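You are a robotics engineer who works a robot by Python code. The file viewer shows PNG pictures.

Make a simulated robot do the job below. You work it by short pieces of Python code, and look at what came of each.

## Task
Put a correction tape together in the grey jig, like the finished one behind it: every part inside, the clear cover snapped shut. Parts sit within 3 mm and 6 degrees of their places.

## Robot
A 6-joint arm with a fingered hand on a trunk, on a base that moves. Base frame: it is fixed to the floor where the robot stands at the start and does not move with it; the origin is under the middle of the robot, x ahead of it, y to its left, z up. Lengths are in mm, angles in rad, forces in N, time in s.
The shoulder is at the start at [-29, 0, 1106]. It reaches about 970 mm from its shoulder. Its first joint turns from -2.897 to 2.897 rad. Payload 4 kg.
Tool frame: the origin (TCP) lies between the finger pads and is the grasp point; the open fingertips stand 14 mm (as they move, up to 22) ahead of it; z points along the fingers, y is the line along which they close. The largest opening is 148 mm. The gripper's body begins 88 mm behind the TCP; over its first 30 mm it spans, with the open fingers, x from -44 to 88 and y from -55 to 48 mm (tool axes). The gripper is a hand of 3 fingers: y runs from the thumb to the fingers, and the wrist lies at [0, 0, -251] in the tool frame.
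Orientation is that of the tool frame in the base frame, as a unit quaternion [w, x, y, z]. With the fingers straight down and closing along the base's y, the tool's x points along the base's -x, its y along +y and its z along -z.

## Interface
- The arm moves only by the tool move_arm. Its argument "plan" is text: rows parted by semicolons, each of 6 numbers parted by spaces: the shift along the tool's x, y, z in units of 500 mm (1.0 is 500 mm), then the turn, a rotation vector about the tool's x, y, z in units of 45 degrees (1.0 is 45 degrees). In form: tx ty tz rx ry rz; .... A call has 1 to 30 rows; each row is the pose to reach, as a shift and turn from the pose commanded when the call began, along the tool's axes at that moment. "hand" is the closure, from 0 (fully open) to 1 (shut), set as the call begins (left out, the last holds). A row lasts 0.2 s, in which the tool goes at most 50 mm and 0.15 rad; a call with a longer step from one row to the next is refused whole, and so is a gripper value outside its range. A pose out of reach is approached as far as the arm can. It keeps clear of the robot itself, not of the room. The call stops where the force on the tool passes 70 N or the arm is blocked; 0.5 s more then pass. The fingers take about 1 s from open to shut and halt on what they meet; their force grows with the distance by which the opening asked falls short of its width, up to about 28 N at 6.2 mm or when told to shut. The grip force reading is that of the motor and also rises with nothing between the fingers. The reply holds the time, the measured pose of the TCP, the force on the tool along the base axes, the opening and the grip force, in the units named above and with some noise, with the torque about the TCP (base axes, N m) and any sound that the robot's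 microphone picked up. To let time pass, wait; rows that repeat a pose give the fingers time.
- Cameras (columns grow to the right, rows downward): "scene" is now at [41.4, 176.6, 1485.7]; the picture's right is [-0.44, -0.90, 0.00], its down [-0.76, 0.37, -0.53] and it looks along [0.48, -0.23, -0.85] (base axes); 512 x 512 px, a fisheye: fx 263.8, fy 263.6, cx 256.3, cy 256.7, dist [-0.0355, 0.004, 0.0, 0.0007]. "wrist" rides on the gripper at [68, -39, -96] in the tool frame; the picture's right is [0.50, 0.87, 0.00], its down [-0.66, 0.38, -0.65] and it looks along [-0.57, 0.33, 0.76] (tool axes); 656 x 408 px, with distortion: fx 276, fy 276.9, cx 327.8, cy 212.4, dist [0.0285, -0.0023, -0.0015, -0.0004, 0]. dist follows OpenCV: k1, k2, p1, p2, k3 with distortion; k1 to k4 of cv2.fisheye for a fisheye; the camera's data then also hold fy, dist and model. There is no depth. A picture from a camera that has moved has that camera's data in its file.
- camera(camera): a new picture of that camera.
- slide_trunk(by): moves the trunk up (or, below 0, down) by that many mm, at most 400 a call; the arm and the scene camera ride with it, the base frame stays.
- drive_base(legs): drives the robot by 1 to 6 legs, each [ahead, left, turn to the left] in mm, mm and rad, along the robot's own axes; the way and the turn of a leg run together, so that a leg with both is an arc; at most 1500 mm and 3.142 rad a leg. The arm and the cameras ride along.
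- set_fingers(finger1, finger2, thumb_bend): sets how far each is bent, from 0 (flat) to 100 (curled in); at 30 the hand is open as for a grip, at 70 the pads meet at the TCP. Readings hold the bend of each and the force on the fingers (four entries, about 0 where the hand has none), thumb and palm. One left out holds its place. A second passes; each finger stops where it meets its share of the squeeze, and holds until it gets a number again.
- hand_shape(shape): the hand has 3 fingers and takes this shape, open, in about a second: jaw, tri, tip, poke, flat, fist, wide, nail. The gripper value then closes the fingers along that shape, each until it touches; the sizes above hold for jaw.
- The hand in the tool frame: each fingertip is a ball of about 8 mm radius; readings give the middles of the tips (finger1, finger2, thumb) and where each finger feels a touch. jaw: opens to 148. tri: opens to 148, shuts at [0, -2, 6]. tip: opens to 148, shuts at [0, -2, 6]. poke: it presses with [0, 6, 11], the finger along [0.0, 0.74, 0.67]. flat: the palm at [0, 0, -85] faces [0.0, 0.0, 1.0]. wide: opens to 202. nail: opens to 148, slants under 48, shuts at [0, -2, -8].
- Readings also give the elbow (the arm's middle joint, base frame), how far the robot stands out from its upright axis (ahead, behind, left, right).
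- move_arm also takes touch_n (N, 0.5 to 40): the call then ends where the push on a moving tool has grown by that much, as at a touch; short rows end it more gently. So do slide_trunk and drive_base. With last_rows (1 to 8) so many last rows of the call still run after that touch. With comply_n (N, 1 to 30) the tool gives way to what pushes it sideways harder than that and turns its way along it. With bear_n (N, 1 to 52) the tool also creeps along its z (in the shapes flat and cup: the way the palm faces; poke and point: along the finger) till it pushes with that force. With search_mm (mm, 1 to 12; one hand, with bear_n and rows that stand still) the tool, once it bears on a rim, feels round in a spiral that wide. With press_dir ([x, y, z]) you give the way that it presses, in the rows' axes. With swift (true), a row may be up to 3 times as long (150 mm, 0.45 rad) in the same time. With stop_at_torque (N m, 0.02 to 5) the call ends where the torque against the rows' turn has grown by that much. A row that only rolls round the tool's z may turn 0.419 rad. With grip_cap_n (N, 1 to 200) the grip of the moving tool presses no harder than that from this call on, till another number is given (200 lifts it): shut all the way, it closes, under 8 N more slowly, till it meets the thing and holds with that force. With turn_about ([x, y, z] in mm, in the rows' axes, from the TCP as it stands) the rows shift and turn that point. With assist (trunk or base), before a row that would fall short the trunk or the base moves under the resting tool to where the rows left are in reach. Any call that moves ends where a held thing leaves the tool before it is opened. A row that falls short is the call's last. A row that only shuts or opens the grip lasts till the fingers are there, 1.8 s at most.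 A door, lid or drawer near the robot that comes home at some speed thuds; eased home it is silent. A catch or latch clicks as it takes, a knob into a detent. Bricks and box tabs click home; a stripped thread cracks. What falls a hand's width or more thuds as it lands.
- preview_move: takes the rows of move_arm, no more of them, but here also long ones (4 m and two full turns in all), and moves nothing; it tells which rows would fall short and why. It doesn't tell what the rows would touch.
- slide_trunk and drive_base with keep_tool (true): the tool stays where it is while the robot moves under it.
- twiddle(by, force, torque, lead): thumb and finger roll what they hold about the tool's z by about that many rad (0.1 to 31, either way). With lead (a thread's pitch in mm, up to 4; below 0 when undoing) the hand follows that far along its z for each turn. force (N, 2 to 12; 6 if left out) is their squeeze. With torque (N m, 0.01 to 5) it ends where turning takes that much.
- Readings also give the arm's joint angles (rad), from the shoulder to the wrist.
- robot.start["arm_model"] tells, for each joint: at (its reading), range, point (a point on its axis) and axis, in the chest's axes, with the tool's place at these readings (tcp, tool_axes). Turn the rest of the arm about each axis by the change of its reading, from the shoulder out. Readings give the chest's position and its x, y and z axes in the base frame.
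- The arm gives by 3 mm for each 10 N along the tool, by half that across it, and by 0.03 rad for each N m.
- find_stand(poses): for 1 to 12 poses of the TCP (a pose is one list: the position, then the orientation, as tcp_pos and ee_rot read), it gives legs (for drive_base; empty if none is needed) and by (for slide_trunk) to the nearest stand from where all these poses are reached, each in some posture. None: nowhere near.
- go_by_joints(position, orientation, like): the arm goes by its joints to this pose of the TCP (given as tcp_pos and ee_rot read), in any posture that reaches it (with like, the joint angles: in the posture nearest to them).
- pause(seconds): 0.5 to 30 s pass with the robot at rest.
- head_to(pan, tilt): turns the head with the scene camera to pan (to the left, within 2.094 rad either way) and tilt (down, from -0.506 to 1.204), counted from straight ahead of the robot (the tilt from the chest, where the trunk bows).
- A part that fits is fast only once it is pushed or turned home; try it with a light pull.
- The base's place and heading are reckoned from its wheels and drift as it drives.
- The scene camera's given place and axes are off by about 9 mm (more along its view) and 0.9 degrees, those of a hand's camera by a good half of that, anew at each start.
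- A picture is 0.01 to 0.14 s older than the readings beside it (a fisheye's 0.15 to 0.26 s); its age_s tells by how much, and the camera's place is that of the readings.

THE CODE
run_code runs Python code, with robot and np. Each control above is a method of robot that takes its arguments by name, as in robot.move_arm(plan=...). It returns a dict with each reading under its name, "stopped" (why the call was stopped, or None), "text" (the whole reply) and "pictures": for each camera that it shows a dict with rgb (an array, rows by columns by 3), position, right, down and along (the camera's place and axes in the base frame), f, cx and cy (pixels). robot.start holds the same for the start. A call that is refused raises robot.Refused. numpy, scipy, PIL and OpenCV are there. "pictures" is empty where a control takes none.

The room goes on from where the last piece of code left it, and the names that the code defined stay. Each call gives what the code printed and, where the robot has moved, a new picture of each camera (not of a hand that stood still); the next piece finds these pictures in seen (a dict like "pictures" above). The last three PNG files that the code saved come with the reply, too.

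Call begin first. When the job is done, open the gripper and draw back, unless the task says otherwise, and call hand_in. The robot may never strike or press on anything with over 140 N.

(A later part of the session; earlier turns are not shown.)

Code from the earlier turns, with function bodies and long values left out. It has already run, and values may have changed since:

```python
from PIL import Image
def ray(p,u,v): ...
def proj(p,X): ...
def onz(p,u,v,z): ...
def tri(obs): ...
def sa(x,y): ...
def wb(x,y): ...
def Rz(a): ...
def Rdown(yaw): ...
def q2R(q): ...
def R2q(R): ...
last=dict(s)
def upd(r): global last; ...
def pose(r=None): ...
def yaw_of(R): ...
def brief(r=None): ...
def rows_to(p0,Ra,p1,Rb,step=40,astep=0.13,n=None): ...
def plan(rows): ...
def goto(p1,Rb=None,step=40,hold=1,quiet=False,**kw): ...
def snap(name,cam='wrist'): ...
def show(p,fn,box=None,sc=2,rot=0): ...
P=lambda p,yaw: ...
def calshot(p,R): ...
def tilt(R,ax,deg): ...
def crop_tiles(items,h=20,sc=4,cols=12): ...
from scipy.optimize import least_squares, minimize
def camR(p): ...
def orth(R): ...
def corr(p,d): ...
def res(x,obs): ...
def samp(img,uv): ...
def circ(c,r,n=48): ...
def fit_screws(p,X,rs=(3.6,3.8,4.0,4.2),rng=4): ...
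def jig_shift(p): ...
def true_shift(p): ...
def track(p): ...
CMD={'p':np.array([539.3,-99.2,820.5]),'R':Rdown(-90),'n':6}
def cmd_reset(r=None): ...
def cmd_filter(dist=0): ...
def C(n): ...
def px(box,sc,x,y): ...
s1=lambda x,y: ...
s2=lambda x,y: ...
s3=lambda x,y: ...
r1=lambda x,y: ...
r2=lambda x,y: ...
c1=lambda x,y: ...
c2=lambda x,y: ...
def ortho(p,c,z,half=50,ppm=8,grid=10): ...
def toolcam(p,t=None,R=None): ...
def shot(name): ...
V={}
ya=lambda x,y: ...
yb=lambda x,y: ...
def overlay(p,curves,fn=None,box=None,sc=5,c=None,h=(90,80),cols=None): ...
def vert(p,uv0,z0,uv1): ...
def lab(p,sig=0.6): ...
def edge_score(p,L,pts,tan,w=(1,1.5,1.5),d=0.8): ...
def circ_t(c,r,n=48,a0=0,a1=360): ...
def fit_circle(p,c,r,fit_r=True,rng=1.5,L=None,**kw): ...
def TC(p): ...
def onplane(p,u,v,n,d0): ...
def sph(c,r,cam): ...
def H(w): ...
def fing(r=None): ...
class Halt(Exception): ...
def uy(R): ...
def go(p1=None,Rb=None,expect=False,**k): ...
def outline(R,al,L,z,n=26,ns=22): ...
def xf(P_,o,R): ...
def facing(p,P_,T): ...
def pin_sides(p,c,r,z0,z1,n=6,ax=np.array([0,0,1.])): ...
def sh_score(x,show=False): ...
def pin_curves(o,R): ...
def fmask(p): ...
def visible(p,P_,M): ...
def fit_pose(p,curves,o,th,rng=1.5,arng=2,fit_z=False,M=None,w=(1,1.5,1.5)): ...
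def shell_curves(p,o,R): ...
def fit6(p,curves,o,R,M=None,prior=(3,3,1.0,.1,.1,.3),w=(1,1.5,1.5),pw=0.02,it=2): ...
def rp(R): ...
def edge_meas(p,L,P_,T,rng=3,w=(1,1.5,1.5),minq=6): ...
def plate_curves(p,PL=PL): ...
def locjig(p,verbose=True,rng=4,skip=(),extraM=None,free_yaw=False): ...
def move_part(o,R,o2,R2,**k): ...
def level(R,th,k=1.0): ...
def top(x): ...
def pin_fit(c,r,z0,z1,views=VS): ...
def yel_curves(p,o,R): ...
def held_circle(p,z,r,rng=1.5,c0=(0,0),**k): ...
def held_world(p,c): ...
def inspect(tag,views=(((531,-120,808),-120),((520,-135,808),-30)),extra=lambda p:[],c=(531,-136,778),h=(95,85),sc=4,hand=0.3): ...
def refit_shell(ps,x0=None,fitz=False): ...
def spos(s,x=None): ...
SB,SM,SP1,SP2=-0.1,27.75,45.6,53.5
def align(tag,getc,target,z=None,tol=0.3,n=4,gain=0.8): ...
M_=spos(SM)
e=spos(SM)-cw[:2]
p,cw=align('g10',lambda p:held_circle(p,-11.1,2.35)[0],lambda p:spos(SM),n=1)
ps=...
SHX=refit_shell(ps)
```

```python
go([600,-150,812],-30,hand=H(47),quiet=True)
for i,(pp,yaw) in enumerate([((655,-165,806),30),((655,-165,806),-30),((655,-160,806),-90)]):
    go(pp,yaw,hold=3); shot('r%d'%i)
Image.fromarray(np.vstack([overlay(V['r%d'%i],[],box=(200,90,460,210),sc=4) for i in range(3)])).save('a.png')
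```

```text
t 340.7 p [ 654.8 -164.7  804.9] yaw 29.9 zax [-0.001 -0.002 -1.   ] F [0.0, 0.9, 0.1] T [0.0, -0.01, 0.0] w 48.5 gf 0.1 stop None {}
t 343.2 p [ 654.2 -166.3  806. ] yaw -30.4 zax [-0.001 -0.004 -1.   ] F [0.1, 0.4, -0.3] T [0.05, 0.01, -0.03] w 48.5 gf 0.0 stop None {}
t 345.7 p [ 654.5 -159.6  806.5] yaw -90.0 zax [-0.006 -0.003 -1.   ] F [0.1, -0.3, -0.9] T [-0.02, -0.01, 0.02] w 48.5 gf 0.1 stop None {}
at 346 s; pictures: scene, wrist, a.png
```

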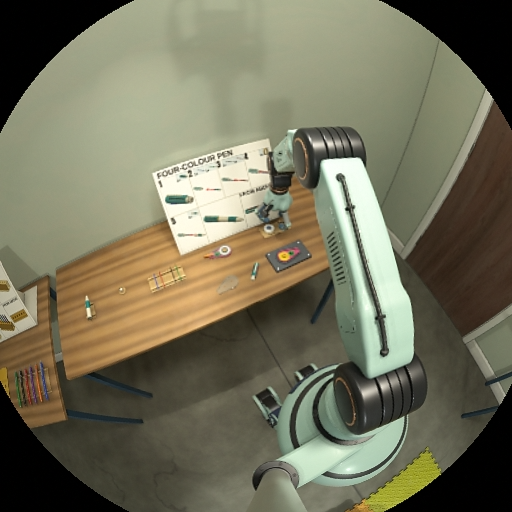

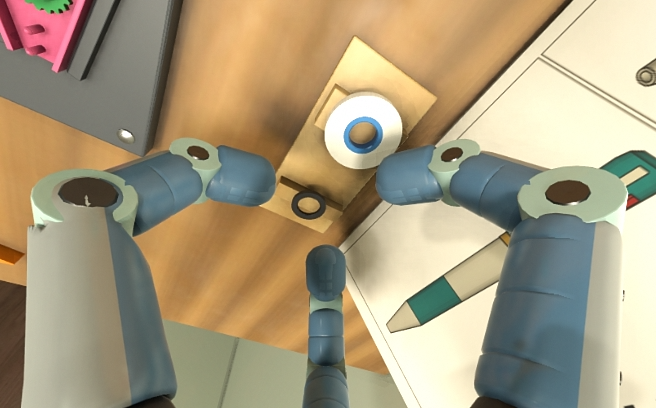

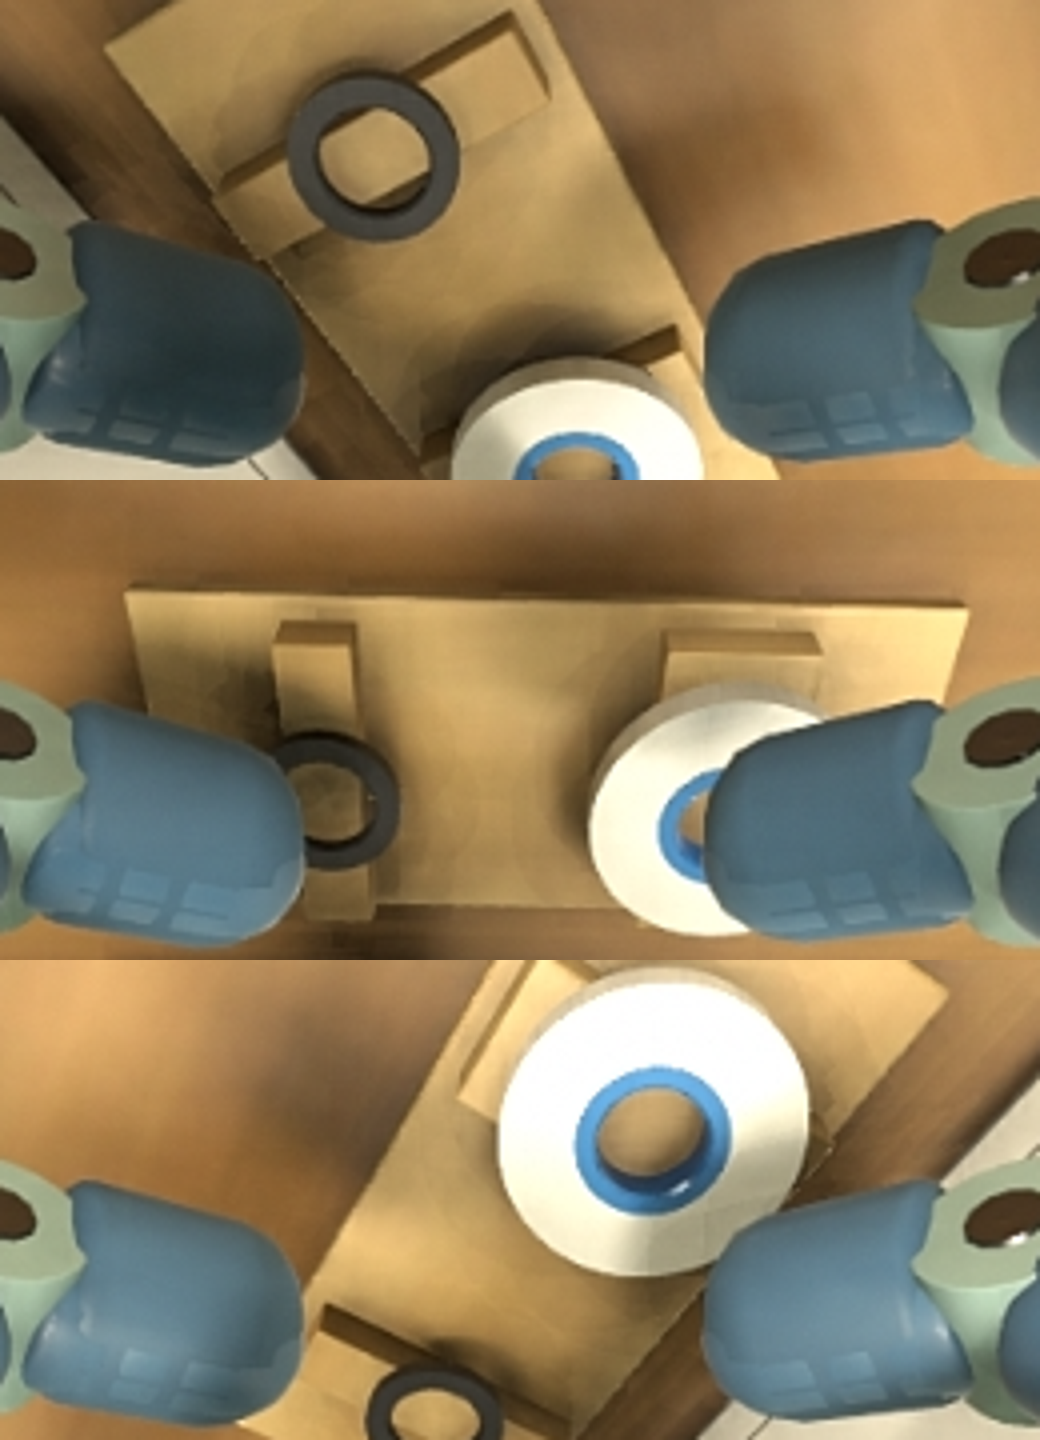

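```python
def rr(i,x,y): return (V['r%d'%i],*px((200,90),4,x,y-480*i))
print('spool',tri([rr(0,577,480),rr(1,727,827),rr(2,653,1139)]))
print('ring',tri([rr(0,374,159),rr(1,328,805),rr(2,434,1421)]))
print('bar top',tri([rr(0,515,27),rr(1,275,643)]),'bar base',tri([rr(0,513,10),rr(1,280,622)]))
print('bar2 top',tri([rr(0,680,351),rr(1,666,653),rr(2,459,1097)]))
def multi_circle(ps,c,rs,rng=2):
    x=np.r_[c,rs]; Lz=[lab(p) for p in ps]; Ms=[fmask(p) for p in ps]; n=len(rs); x=np.r_[x,np.zeros(2*len(ps))]
    def cv(x,i): 
        cs=[circ_t(x[:3]+np.r_[x[3+n+2*i:5+n+2*i],0],r_,40) for r_ in x[3:3+n]]; return np.vstack([a for a,b in cs]),np.vstack([b for a,b in cs])
    for rep in range(4):
        data=[]
        for i,(p,L,M) in enumerate(zip(ps,Lz,Ms)):
            P_,T=cv(x,i); uv,nr,ok=edge_meas(p,L,P_,T,rng=rng if rep<2 else 1.2); data.append((p,uv,nr,ok&visible(p,P_,M)))
        s_=least_squares(lambda x:np.r_[np.concatenate([np.einsum('ij,ij->i',proj(p,cv(x,i)[0])-uv,nr)[ok] for i,(p,uv,nr,ok) in enumerate(data)]),x[3+n:]*1.],x,loss='soft_l1',f_scale=.3); x=s_.x
    return x[:3],x[3:3+n],x[3+n:],np.std(s_.fun)
RS=[V['r%d'%i] for i in range(3)]
sp=multi_circle(RS,tri([rr(0,577,480),rr(1,727,827),rr(2,653,1139)])[0],[18.3,9.2]); print(sp)
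rg=multi_circle(RS,tri([rr(0,374,159),rr(1,328,805),rr(2,434,1421)])[0],[10.5]); print(rg)
ims=[overlay(RS[2],[circ(sp[0],sp[1][0]),circ(sp[0],6.7),circ(sp[0]-[0,0,6],6.7),circ(sp[0]-[0,0,6],sp[1][0])],c=sp[0],h=(48,45),sc=8),overlay(RS[0],[circ(rg[0],rg[1][0]),circ(rg[0],6.7),circ(rg[0]-[0,0,2],6.7),circ(rg[0]-[0,0,2],rg[1][0])],c=rg[0],h=(48,45),sc=8)]
Image.fromarray(np.hstack(ims)).save('a.png')
```

```text
spool (array([ 660.532, -135.117,  777.535]), [0.3, 0.4, 0.4])
ring (array([ 659.149, -189.692,  773.729]), [0.2, 0.1, 0.2])
bar top (array([ 636.755, -193.864,  771.744]), [0.1, 0.1]) bar base (array([ 636.786, -194.056,  765.898]), [0.1, 0.1])
bar2 top (array([ 638.785, -144.516,  771.667]), [0.4, 0.6, 0.5])
(array([ 660.358, -135.252,  778.357]), array([18.511,  9.445]), array([-0.041,  0.187, -0.329, -0.244,  0.544,  0.03 ]), np.float64(0.18741311562722526))
(array([ 658.809, -189.906,  774.59 ]), array([10.714]), array([ 0.   ,  0.029, -0.651,  0.093,  0.649, -0.128]), np.float64(0.49852404385161003))
at 346 s; pictures: a.png
```

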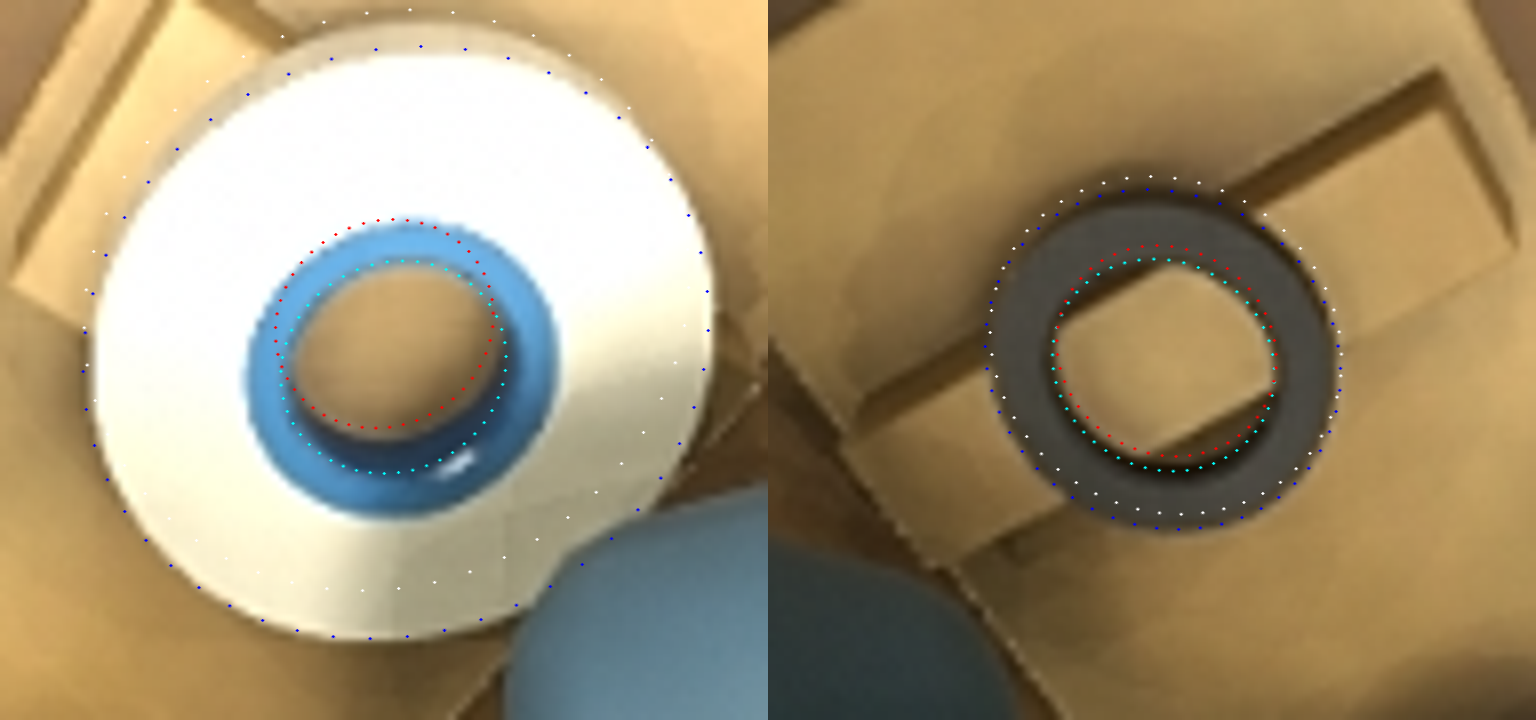

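```python
def touch_down(maxd,n=2.5,step=0.8):
    z0=CMD['p'].copy(); r=go(d=[0,0,-maxd],step=step,touch_n=n,hold=0,expect=True,filt=False)
    if r['stopped']: CMD['p'][:2]=z0[:2]; CMD['n']=4
    fing(); return r
def spool_fit(p,c,rng=2.5):
    L=lab(p); M=fmask(p); c=np.array(c,float)
    for rg in (rng,rng,1.2):
        P_,T=circ_t(c,9.4,48); uv,nr,ok=edge_meas(p,L,P_,T,rng=rg,w=(.3,1,1)); 
        s_=least_squares(lambda x:np.einsum('ij,ij->i',proj(p,circ([x[0],x[1],c[2]],x[2]))-uv,nr)[ok],[c[0],c[1],9.4],loss='soft_l1',f_scale=.3); c[:2]=s_.x[:2]
    return c,s_.x[2],np.std(s_.fun)
go([660.5,-135.1,790],-90,hand=H(12),hold=4)
go([660.5,-135.1,781],quiet=True)
touch_down(8); zs=last['tcp_pos'][2]
p=shot('sp1'); t=TC(p); print(spool_fit(t,[0,0,0],rng=4))
overlay(t,[circ([0,0,0],9.4),circ([0,0,0],18.4)],'a.png',box=(258,140,398,260),sc=6)
go(d=[0,0,10],filt=False)
```

```text
t 347.2 p [ 662.  -137.6  789.9] yaw -90.0 zax [-0.004 -0.001 -1.   ] F [0.2, -0.1, 0.2] T [0.03, 0.01, 0.04] w 14.6 gf 0.2 stop None {}
t 350.2 p [ 662.4 -135.8  777.7] yaw -90.0 zax [-0.004 -0.001 -1.   ] F [0.5, -0.5, 1.1] T [-0.03, -0.01, 0.02] w 12.8 gf 0.1 stop stopped in row 9: the force on the tool changed by as much as was asked; the commanded pose now lies on the row's line, as far along as the tool got {}
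  >> ["stopped in row 9: the force on the tool changed by as much as was asked; the commanded pose now lies on the row's line, as far along as the tool got"]
  tips [[12.9, 6.8, -8.0], [-12.6, 7.7, -7.5], [0.2, -13.9, -8.5]] ff [0.2, 0.8, 0.0, 0.0, 0.0, 0.0] touch [None, [-12.2, 7.0, 0.8], None] w 12.8 gf 0.1
(array([-0.773, -0.067,  0.   ]), np.float64(9.49833120762293), np.float64(0.3502811558394787))
a.png box (258, 140, 398, 260) sc 6
t 350.8 p [ 661.2 -136.2  787.4] yaw -90.0 zax [-0.004 -0.001 -1.   ] F [0.1, -0.5, 0.2] T [0.01, 0.0, -0.01] w 12.7 gf 0.0 stop None {}
at 351 s; pictures: scene, wrist, a.png
```

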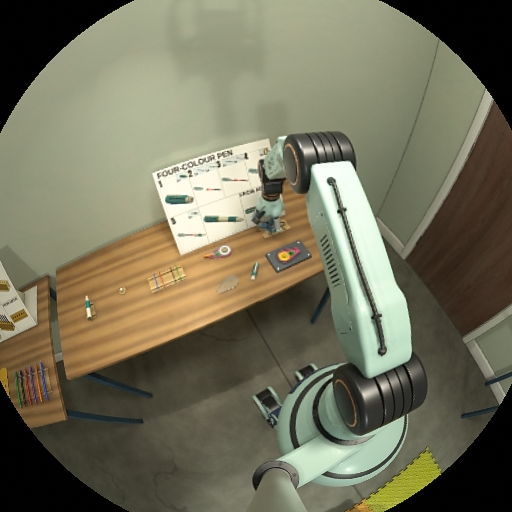

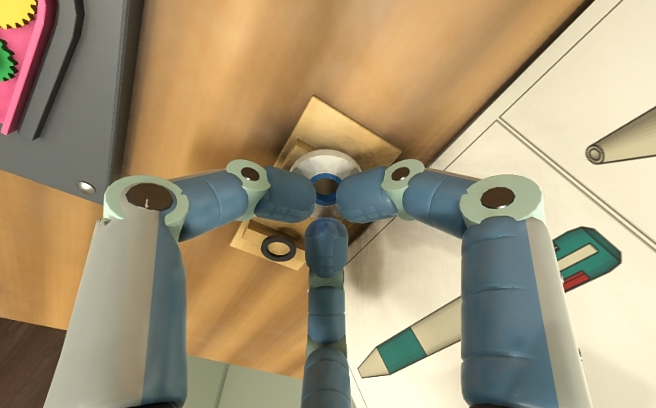

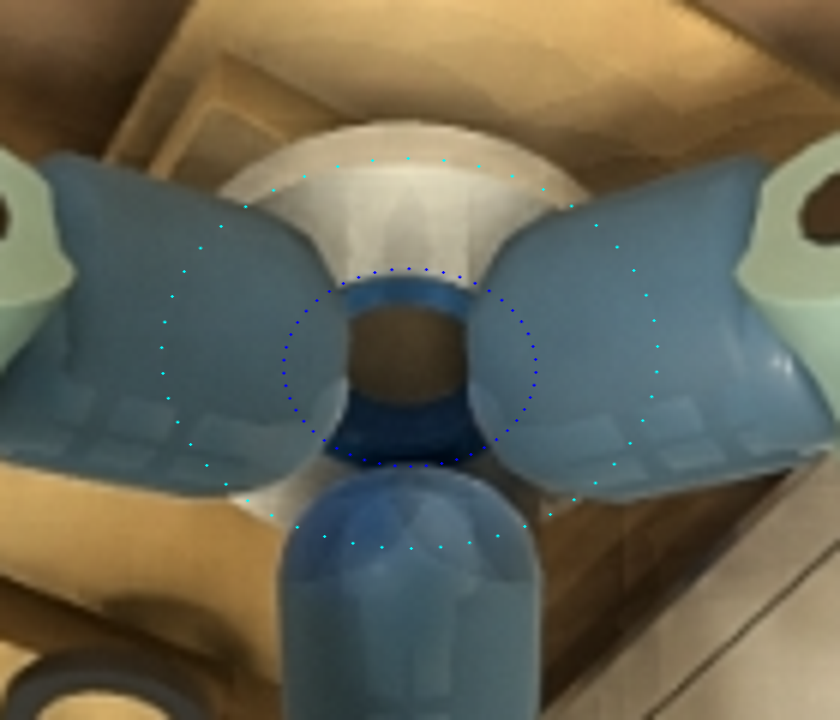

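```python
print(CMD['p'])
go(d=[-3.5,-0.7,0],hand=H(44.5),hold=6,filt=False); fing()
go(d=[0,0,-18.7],step=2.5,touch_n=2.5,filt=False); fing()
p=shot('sp2')
go(hand=1.0,grip_cap_n=5,hold=9,filt=False); fing()
pa=shot('sp3')
go(d=[0,0,3],step=1.5,filt=False); fing()
pb=shot('sp4')
upd(robot.pause(seconds=7)); fing()
pc=shot('sp5')
for q_ in (pa,pb,pc): print(spool_fit(TC(q_),[0,0,-8.5],rng=3))
Image.fromarray(np.vstack([np.hstack([overlay(p_,[],box=(258,150,398,260),sc=5) for p_ in pp]) for pp in((p,pa),(pb,pc))])).save('a.png')
```

```text
[ 660.592 -135.175  787.7  ]
t 352.2 p [ 657.1 -137.2  787.6] yaw -90.0 zax [-0.004 -0.001 -1.   ] F [-0.5, 0.7, -0.3] T [0.03, 0.02, 0.04] w 47.1 gf 0.2 stop None {}
  tips [[26.5, 15.6, -7.4], [-25.8, 15.0, -8.5], [0.0, -31.0, -7.5]] ff [0.1, 0.0, 0.0, 0.0, 0.1, 0.0] touch None w 47.1 gf 0.2
t 354.3 p [ 657.4 -136.6  769.2] yaw -90.0 zax [-0.006 -0.003 -1.   ] F [-0.1, 0.5, -0.6] T [0.01, 0.02, -0.02] w 47.1 gf 0.1 stop None {}
  tips [[26.5, 15.6, -7.4], [-25.8, 15.0, -8.5], [0.0, -31.0, -7.5]] ff [0.0, 0.1, 0.1, 0.2, 0.0, 0.1] touch None w 47.1 gf 0.1
t 356.9 p [ 657.4 -136.7  769.2] yaw -90.0 zax [-0.004 -0.001 -1.   ] F [0.3, 0.3, 0.7] T [0.02, -0.01, -0.03] w 33.1 gf 4.8 stop None {}
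  tips [[21.1, 12.1, -9.0], [-19.7, 10.9, -9.0], [0.5, -25.0, -7.1]] ff [3.4, 3.6, 0.1, 0.1, 3.0, 0.0] touch [[15.7, 9.2, -9.3], [-13.6, 7.9, -8.1], [-0.4, -18.7, -7.7]] w 33.1 gf 4.8
t 357.8 p [ 656.3 -136.2  772.2] yaw -89.8 zax [-0.004 -0.001 -1.   ] F [0.0, 0.5, -0.9] T [0.0, 0.02, -0.01] w 33.1 gf 5.6 stop None {}
  tips [[21.1, 12.1, -9.0], [-19.7, 10.9, -9.0], [0.5, -25.0, -7.1]] ff [3.3, 3.5, 0.0, 0.1, 3.1, 0.1] touch [[16.3, 8.7, -9.1], [-14.3, 7.5, -8.1], [0.1, -18.8, -8.0]] w 33.1 gf 5.6
  tips [[21.1, 12.1, -9.0], [-19.2, 11.1, -7.9], [0.5, -25.9, -7.9]] ff [4.0, 3.3, 0.1, 0.0, 2.9, 0.0] touch [[15.2, 8.2, -8.8], [-13.9, 7.9, -8.8], [-0.3, -20.1, -8.2]] w 32.7 gf 4.4
(array([-0.416, -0.552, -8.5  ]), np.float64(9.626855853299302), np.float64(0.20071192271595203))
(array([-0.41 , -0.562, -8.5  ]), np.float64(9.62949699830656), np.float64(0.21920422075718504))
(array([-0.347, -0.884, -8.5  ]), np.float64(9.562983258298306), np.float64(0.27976494131563306))
at 365 s; pictures: scene, wrist, a.png
```

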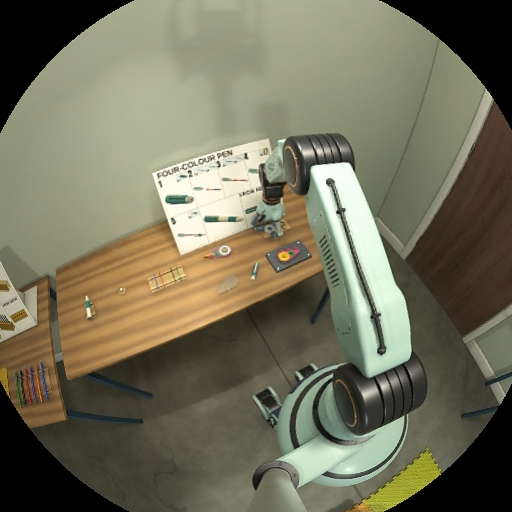

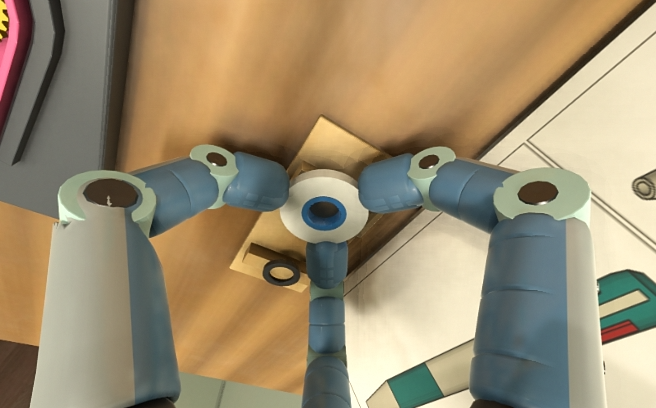

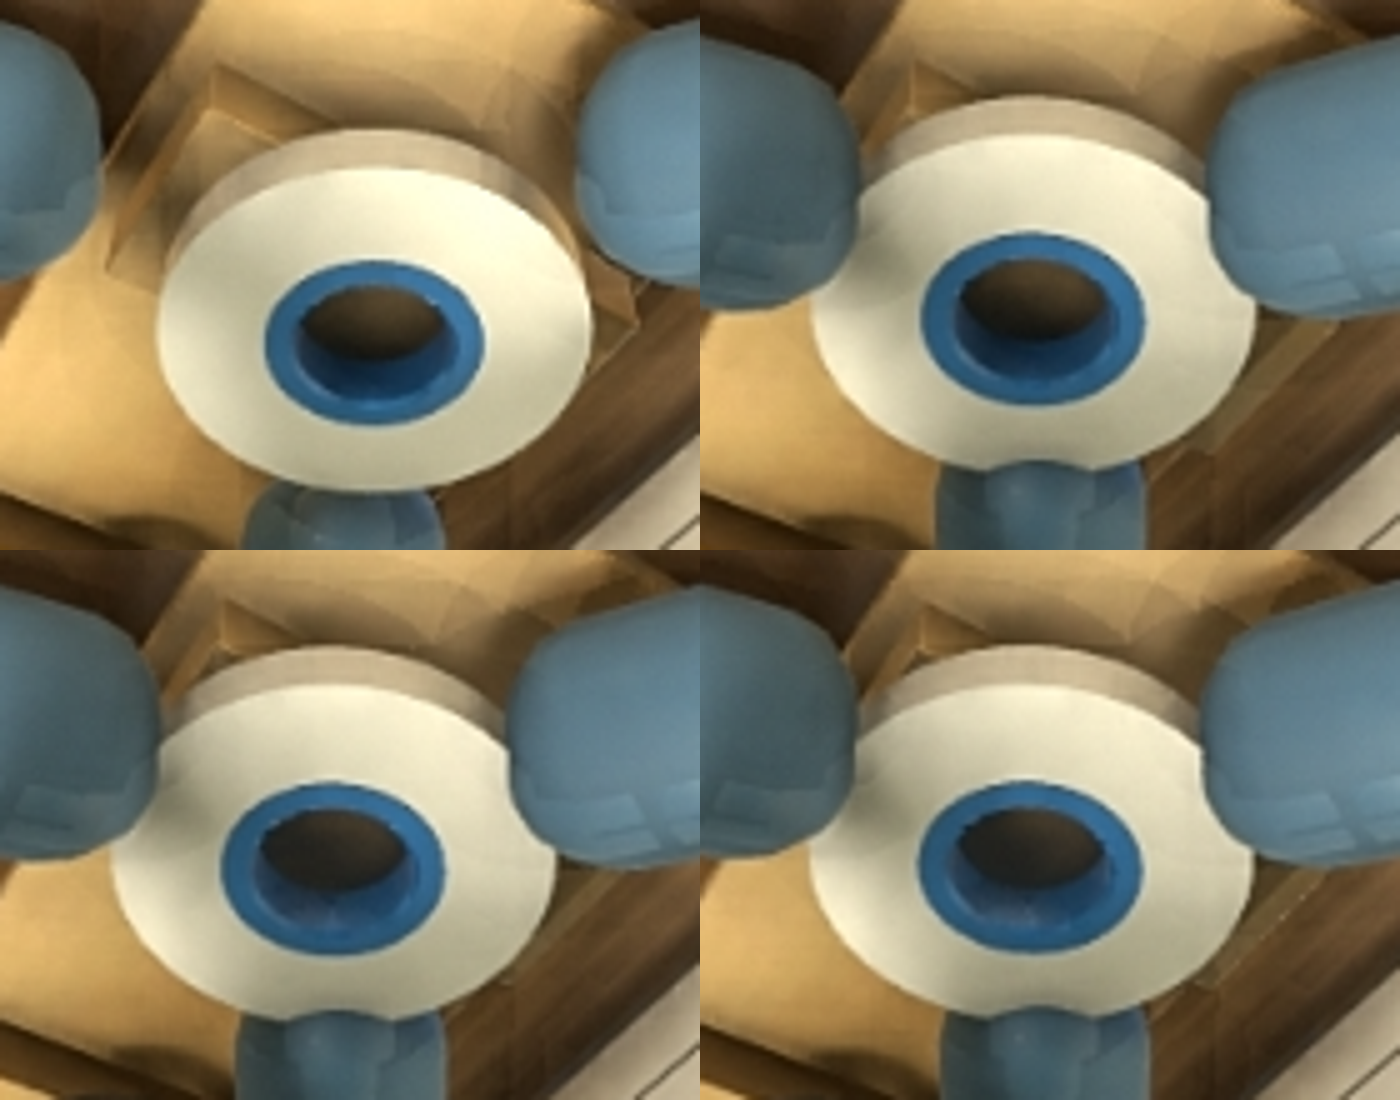

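```python
for n in ('sp2','sp3','sp5'): print(n,spool_fit(TC(V[n]),[0,3 if n=='sp2' else 0,-8.7],rng=3))
ZSP=-8.7
go(d=[-3,0,20],step=6,hold=0,quiet=True)
B_=spos(SB)
go([B_[0]+0.8,B_[1],792],-60,n=13); fing()
getsp=lambda p:spool_fit(TC(p),[-.3,-.8,ZSP],rng=3)[0]
p,cw=align('sp6',getsp,lambda p:spos(SB),n=1)
print(spool_fit(TC(p),[-.3,-.8,ZSP],rng=3))
overlay(p,[top(SHX)[0],circ(cw,9.5,24),circ(cw,18.5,60),circ(cw-[0,0,5.8],18.5,60)],'a.png',box=(228,100,428,260),sc=5)
```

```text
sp2 (array([-0.843,  3.709, -8.7  ]), np.float64(9.51037349490329), np.float64(0.14241345924638854))
sp3 (array([-0.268, -0.639, -8.7  ]), np.float64(9.602796760324022), np.float64(0.1974313485759239))
sp5 (array([-0.203, -0.973, -8.7  ]), np.float64(9.540710174874562), np.float64(0.2744315494484811))
t 369.2 p [ 532.4 -118.4  792.3] yaw -60.4 zax [ 0.007  0.    -1.   ] F [0.3, -0.1, -0.1] T [0.01, 0.02, -0.01] w 32.8 gf 4.1 stop None {}
  tips [[21.1, 12.1, -9.0], [-19.8, 11.5, -8.3], [0.0, -25.9, -9.3]] ff [3.2, 3.4, 0.0, 0.0, 3.3, 0.0] touch [[15.2, 8.4, -8.6], [-14.1, 7.4, -8.6], [-0.1, -19.8, -8.8]] w 32.8 gf 4.1
  c [-0.28 -0.73 -8.7 ] cw [ 531.4  -119.94  800.87] err [-0.27  1.55] fix [-0.34 -0.57  0.09]
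(array([-0.278, -0.727, -8.7  ]), np.float64(9.576747118878101), np.float64(0.128729775002588))
a.png box (228, 100, 428, 260) sc 5
at 369 s; pictures: scene, wrist, a.png
```

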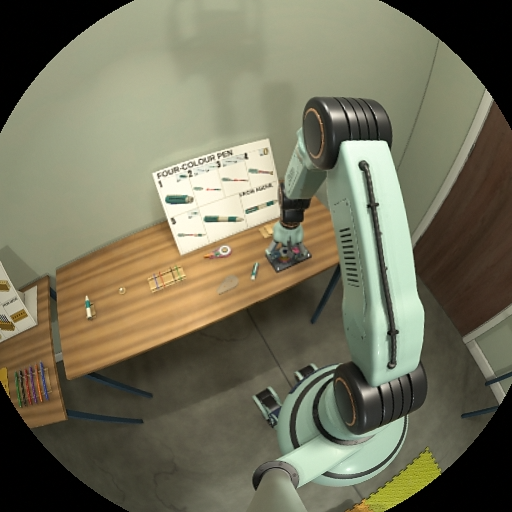

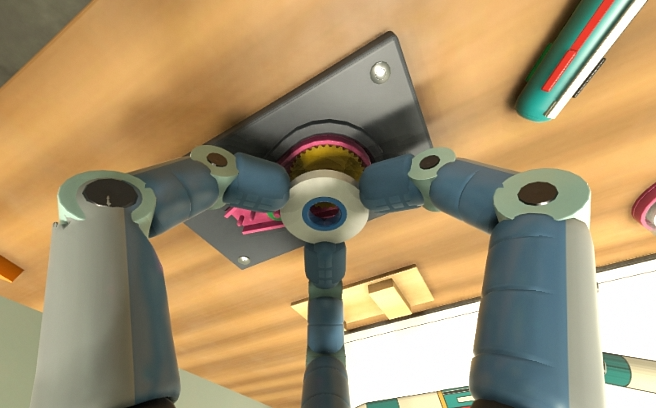

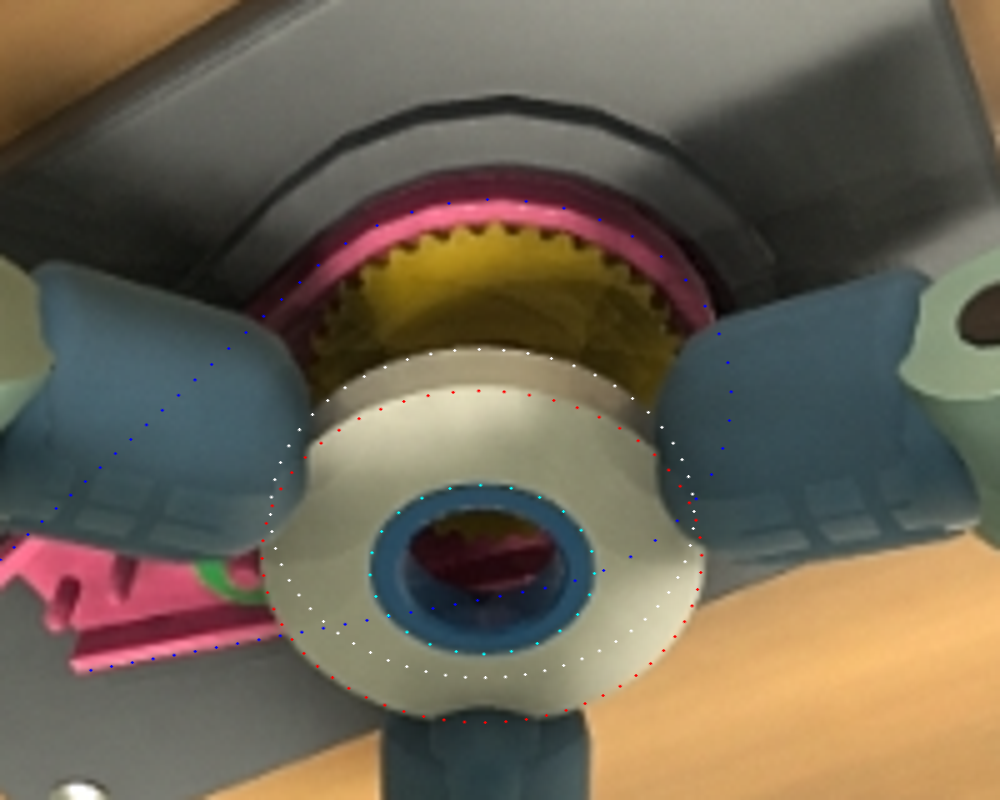

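```python
ZSP=-9.3
p,cw=align('sp6',getsp,lambda p:spos(SB),n=1)
go(d=[*(spos(SB)-cw[:2]),-5],step=2,filt=False)
es=[]
for k in range(2):
    p,cw=align('sp7',getsp,lambda p:spos(SB),n=1); e=spos(SB)-cw[:2]
    go(d=[*(0.6*e),-1.7],step=1,filt=False,touch_n=2.5,quiet=True)
p,cw=align('sp7',getsp,lambda p:spos(SB),n=1); e=spos(SB)-cw[:2]
overlay(p,[top(SHX)[0],circ(cw,9.5,24),circ(cw,18.5,60),circ([*spos(SB),787.5],2.2,12),circ([*spos(SB),785.2],5.5,24)],'a.png',box=(258,140,398,260),sc=7)
```

```text
c [ 0.18 -0.99 -9.3 ] cw [ 530.94 -119.66  801.47] err [0.18 1.28] fix [-0.33 -0.55  0.09]
t 370.1 p [ 532.4 -117.   787.7] yaw -59.8 zax [ 0.004  0.002 -1.   ] F [-0.6, 0.3, -0.6] T [0.0, -0.02, -0.01] w 32.8 gf 5.0 stop None {}
  c [ 0.64 -1.04 -9.3 ] cw [ 530.24 -117.99  795.57] err [ 0.89 -0.39] fix [-0.63 -0.99 -0.14]
  c [-0.06 -1.28 -9.3 ] cw [ 530.95 -117.88  793.83] err [ 0.17 -0.5 ] fix [-0.69 -0.42 -0.53]
  c [-0.04 -1.26 -9.3 ] cw [ 531.36 -119.26  792.81] err [-0.24  0.87] fix [-0.38 -0.88 -0.24]
a.png box (258, 140, 398, 260) sc 7
at 372 s; pictures: scene, wrist, a.png
```

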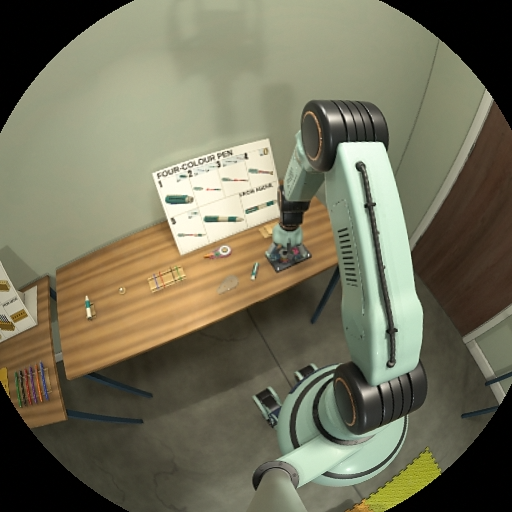

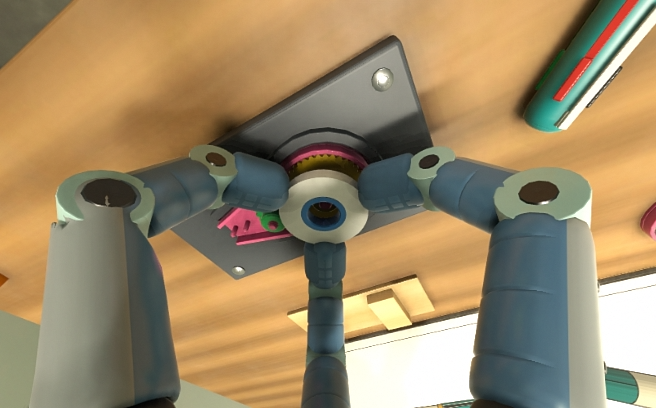

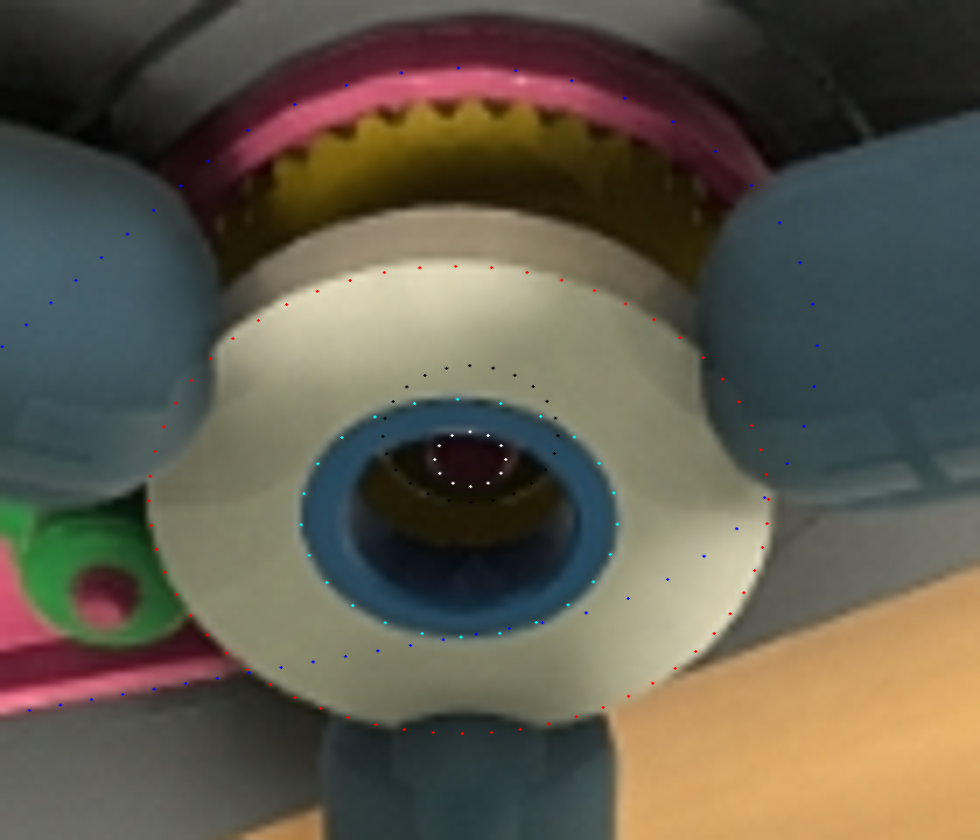

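```python
go(d=[*(0.5*e),-1],step=1,filt=False,touch_n=2.5,quiet=True)
touch_down(6,step=.6)
p,cw=align('sp8',getsp,lambda p:spos(SB),n=1); print(p['tcpJ'])
overlay(p,[circ(cw,9.5,24),circ([*spos(SB),787.5],2.2,12),circ([*spos(SB),785.2],5.5,24)],'a.png',box=(258,140,398,260),sc=7)
```

```text
t 375.0 p [ 532.7 -117.2  778.6] yaw -59.8 zax [ 0.004 -0.    -1.   ] F [0.5, 0.2, -0.5] T [-0.05, 0.02, 0.0] w 33.7 gf 4.9 stop stopped in row 10: the force on the tool changed by as much as was asked; the commanded pose now lies on the row's line, as far along as the tool got {}
  >> ["stopped in row 10: the force on the tool changed by as much as was asked; the commanded pose now lies on the row's line, as far along as the tool got"]
  tips [[21.0, 12.3, -9.0], [-20.6, 10.0, -8.9], [0.3, -26.4, -9.0]] ff [3.2, 3.8, 0.0, 0.0, 3.8, 0.0] touch [[16.0, 9.4, -8.5], [-13.7, 8.1, -8.5], [0.4, -19.5, -7.2]] w 33.7 gf 4.9
  c [ 0.07 -1.12 -9.3 ] cw [ 531.83 -118.31  787.7 ] err [-0.7  -0.08] fix [ 0.39 -0.67  0.02]
[ 532.862 -117.809  778.402]
a.png box (258, 140, 398, 260) sc 7
at 375 s; pictures: scene, wrist, a.png
```

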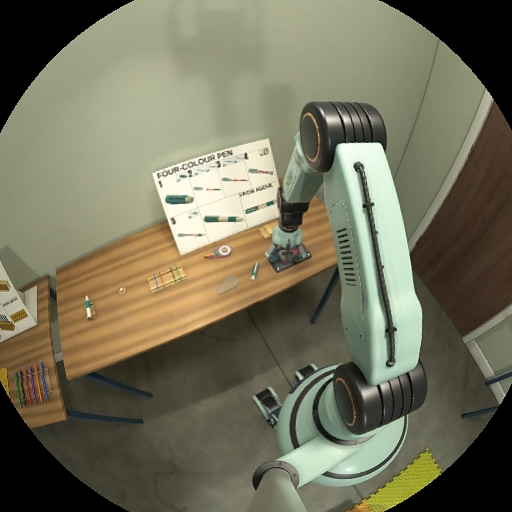

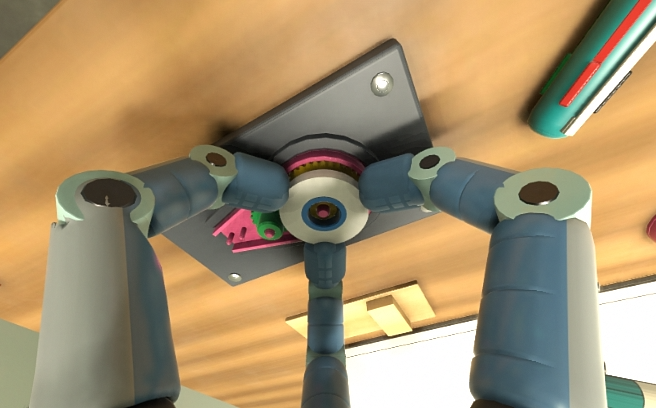

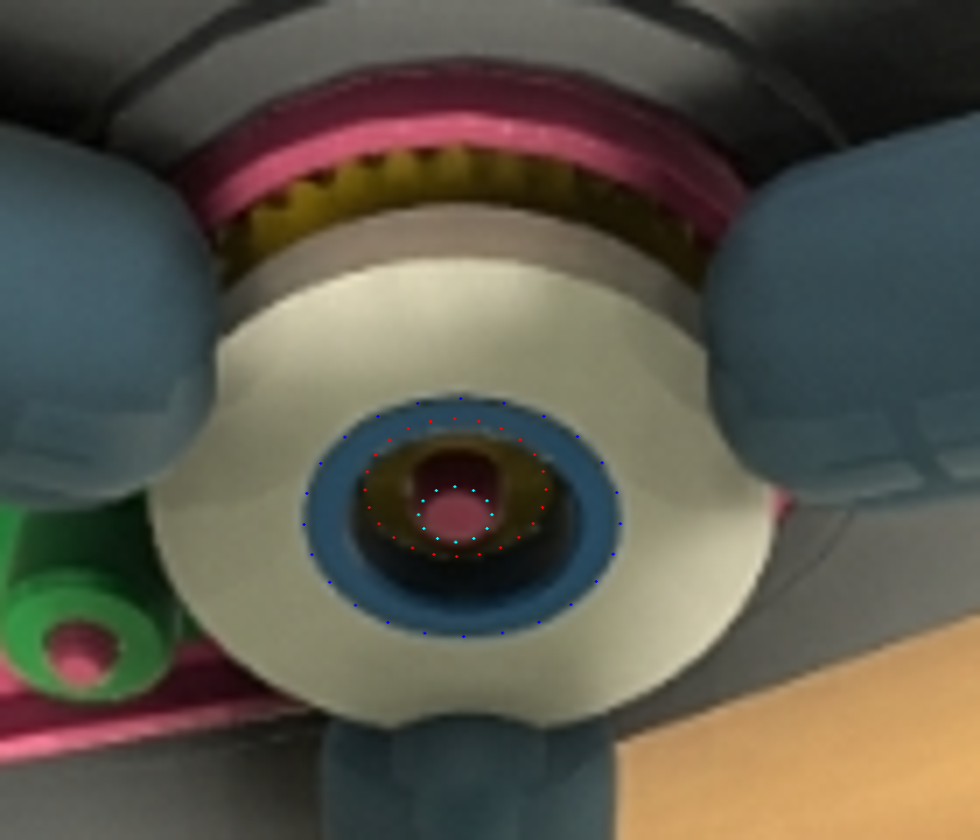

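```python
go(d=[-0.4,0,0.5],hand=H(44),hold=5,filt=False); fing()
go(d=[0,0,25],step=5,quiet=True)
ps=inspect('is',extra=lambda p:[circ([*spos(SB),781.8],18.5,40),circ([*spos(SB),785.2],5.5,16),circ([*spos(SB),781.8],9.5,24)],sc=5)
SHX=refit_shell(ps)
print(multi_circle(ps,[*spos(SB),781.8],[18.5,9.5]))
```

```text
t 377.2 p [ 532.4 -117.1  778.4] yaw -59.8 zax [ 0.005  0.001 -1.   ] F [-0.4, 0.1, 0.5] T [0.0, -0.01, -0.03] w 45.6 gf 0.0 stop None {}
  tips [[26.2, 13.8, -10.1], [-23.9, 12.8, -8.4], [-0.2, -30.9, -9.2]] ff [0.0, 0.3, 0.1, 0.0, 0.0, 0.1] touch None w 45.6 gf 0.0
  jig fix [-0.26 -0.53 -0.46] [-0.     0.     0.002] tcpJ [ 530.91 -121.03  807.52] [(0, [-0.2, -0.2]), (1, [0.6, -0.2]), (2, [-0.1, -0.0]), (3, [0.1, 0.2])] 44 0.14
  jig fix [ 0.06 -0.74 -0.24] [-0.001  0.     0.002] tcpJ [ 519.63 -135.62  807.76] [(0, [-0.0, -0.2]), (2, [0.2, 0.2])] 38 0.11
  shell [ 531.05 -118.75  -91.53  779.55] 0.16 139
(array([ 530.374, -118.5  ,  781.953]), array([18.569,  9.529]), array([-0.002,  0.001,  0.002, -0.001]), np.float64(0.13504747032155354))
at 385 s; pictures: scene, wrist, a.png
```

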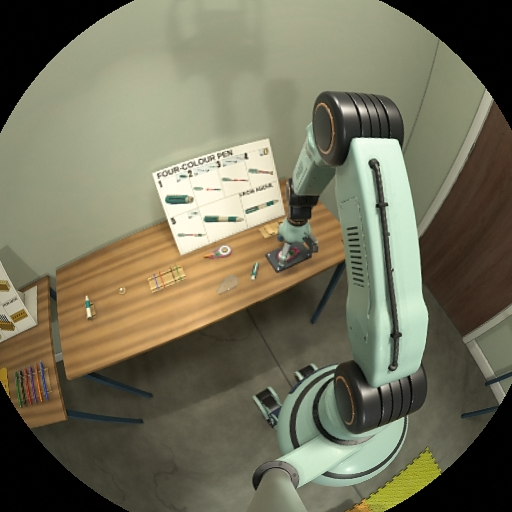

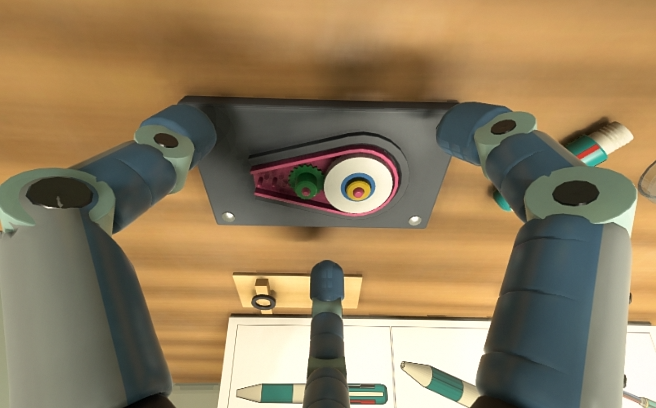

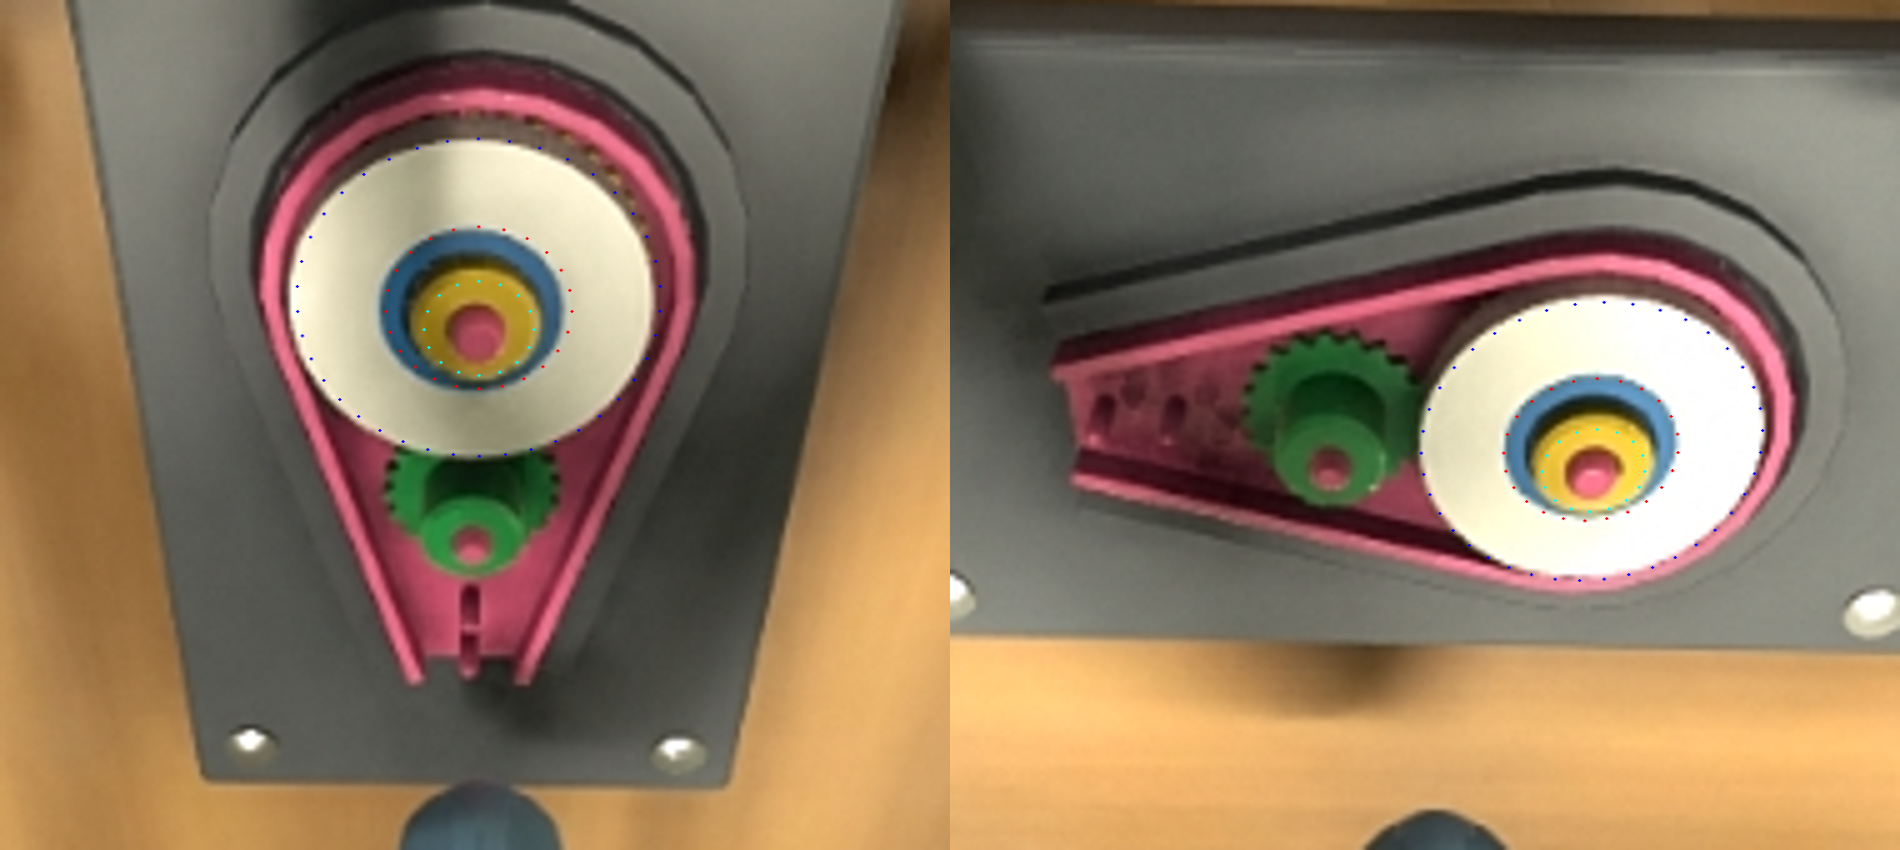

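```python
def ring_fit(p,c,rng=2.5):
    L=lab(p); M=fmask(p); c=np.array(c,float); up=np.sign(p['position'][2]-c[2])
    def cv(x):
        cc=np.array([x[0],x[1],c[2]]); Po,To=circ_t(cc,x[2],48); Pi,Ti=circ_t(cc,x[3],36)
        d=p['position']-cc
        Po=Po-np.outer(((Po-cc)@d>0)*2.0*up,[0,0,1]); Pi=Pi-np.outer(((Pi-cc)@d<0)*2.0*up,[0,0,1])
        return np.vstack([Po,Pi]),np.vstack([To,Ti])
    x=np.array([c[0],c[1],10.6,6.9])
    for rg in (rng,rng,1.2):
        P_,T=cv(x); uv,nr,ok=edge_meas(p,L,P_,T,rng=rg,w=(.6,1,1.5)); ok&=visible(p,P_,M)
        s_=least_squares(lambda y:np.r_[np.einsum('ij,ij->i',proj(p,cv(y)[0])-uv,nr)[ok],(y[2:]-[10.6,6.9])*2],x,loss='soft_l1',f_scale=.3); x=s_.x
    return np.array([x[0],x[1],c[2]]),x[2:],np.std(s_.fun),ok.sum(),cv(x)[0]
go([600,-170,808],-60,hand=H(24),quiet=True)
go([659.3,-189.8,790],-90,hold=3)
p=shot('k1'); f_=ring_fit(p,[659,-189.8,773.6],rng=4); print(f_[:4]); c=f_[0]
go([c[0],c[1],778],step=4)
p=shot('k2'); f_=ring_fit(p,c,rng=3); print(f_[:4]); c=f_[0]
overlay(p,[f_[4]],'a.png',box=(268,150,388,250),sc=8)
```

```text
t 387.9 p [ 658.8 -189.4  789.4] yaw -90.0 zax [-0.001  0.007 -1.   ] F [0.7, -0.4, -0.4] T [-0.03, 0.01, 0.01] w 23.8 gf 0.1 stop None {}
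(array([ 659.657, -191.929,  773.6  ]), array([10.659,  6.823]), np.float64(0.2709654597460336), np.int64(79))
t 389.1 p [ 659.4 -190.7  777.9] yaw -90.0 zax [-0.001  0.007 -1.   ] F [0.1, -0.6, 0.3] T [-0.02, -0.02, 0.01] w 23.8 gf 0.0 stop None {}
(array([ 659.315, -192.612,  773.6  ]), array([10.623,  6.797]), np.float64(0.2716189487688084), np.int64(68))
a.png box (268, 150, 388, 250) sc 8
at 389 s; pictures: scene, wrist, a.png
```

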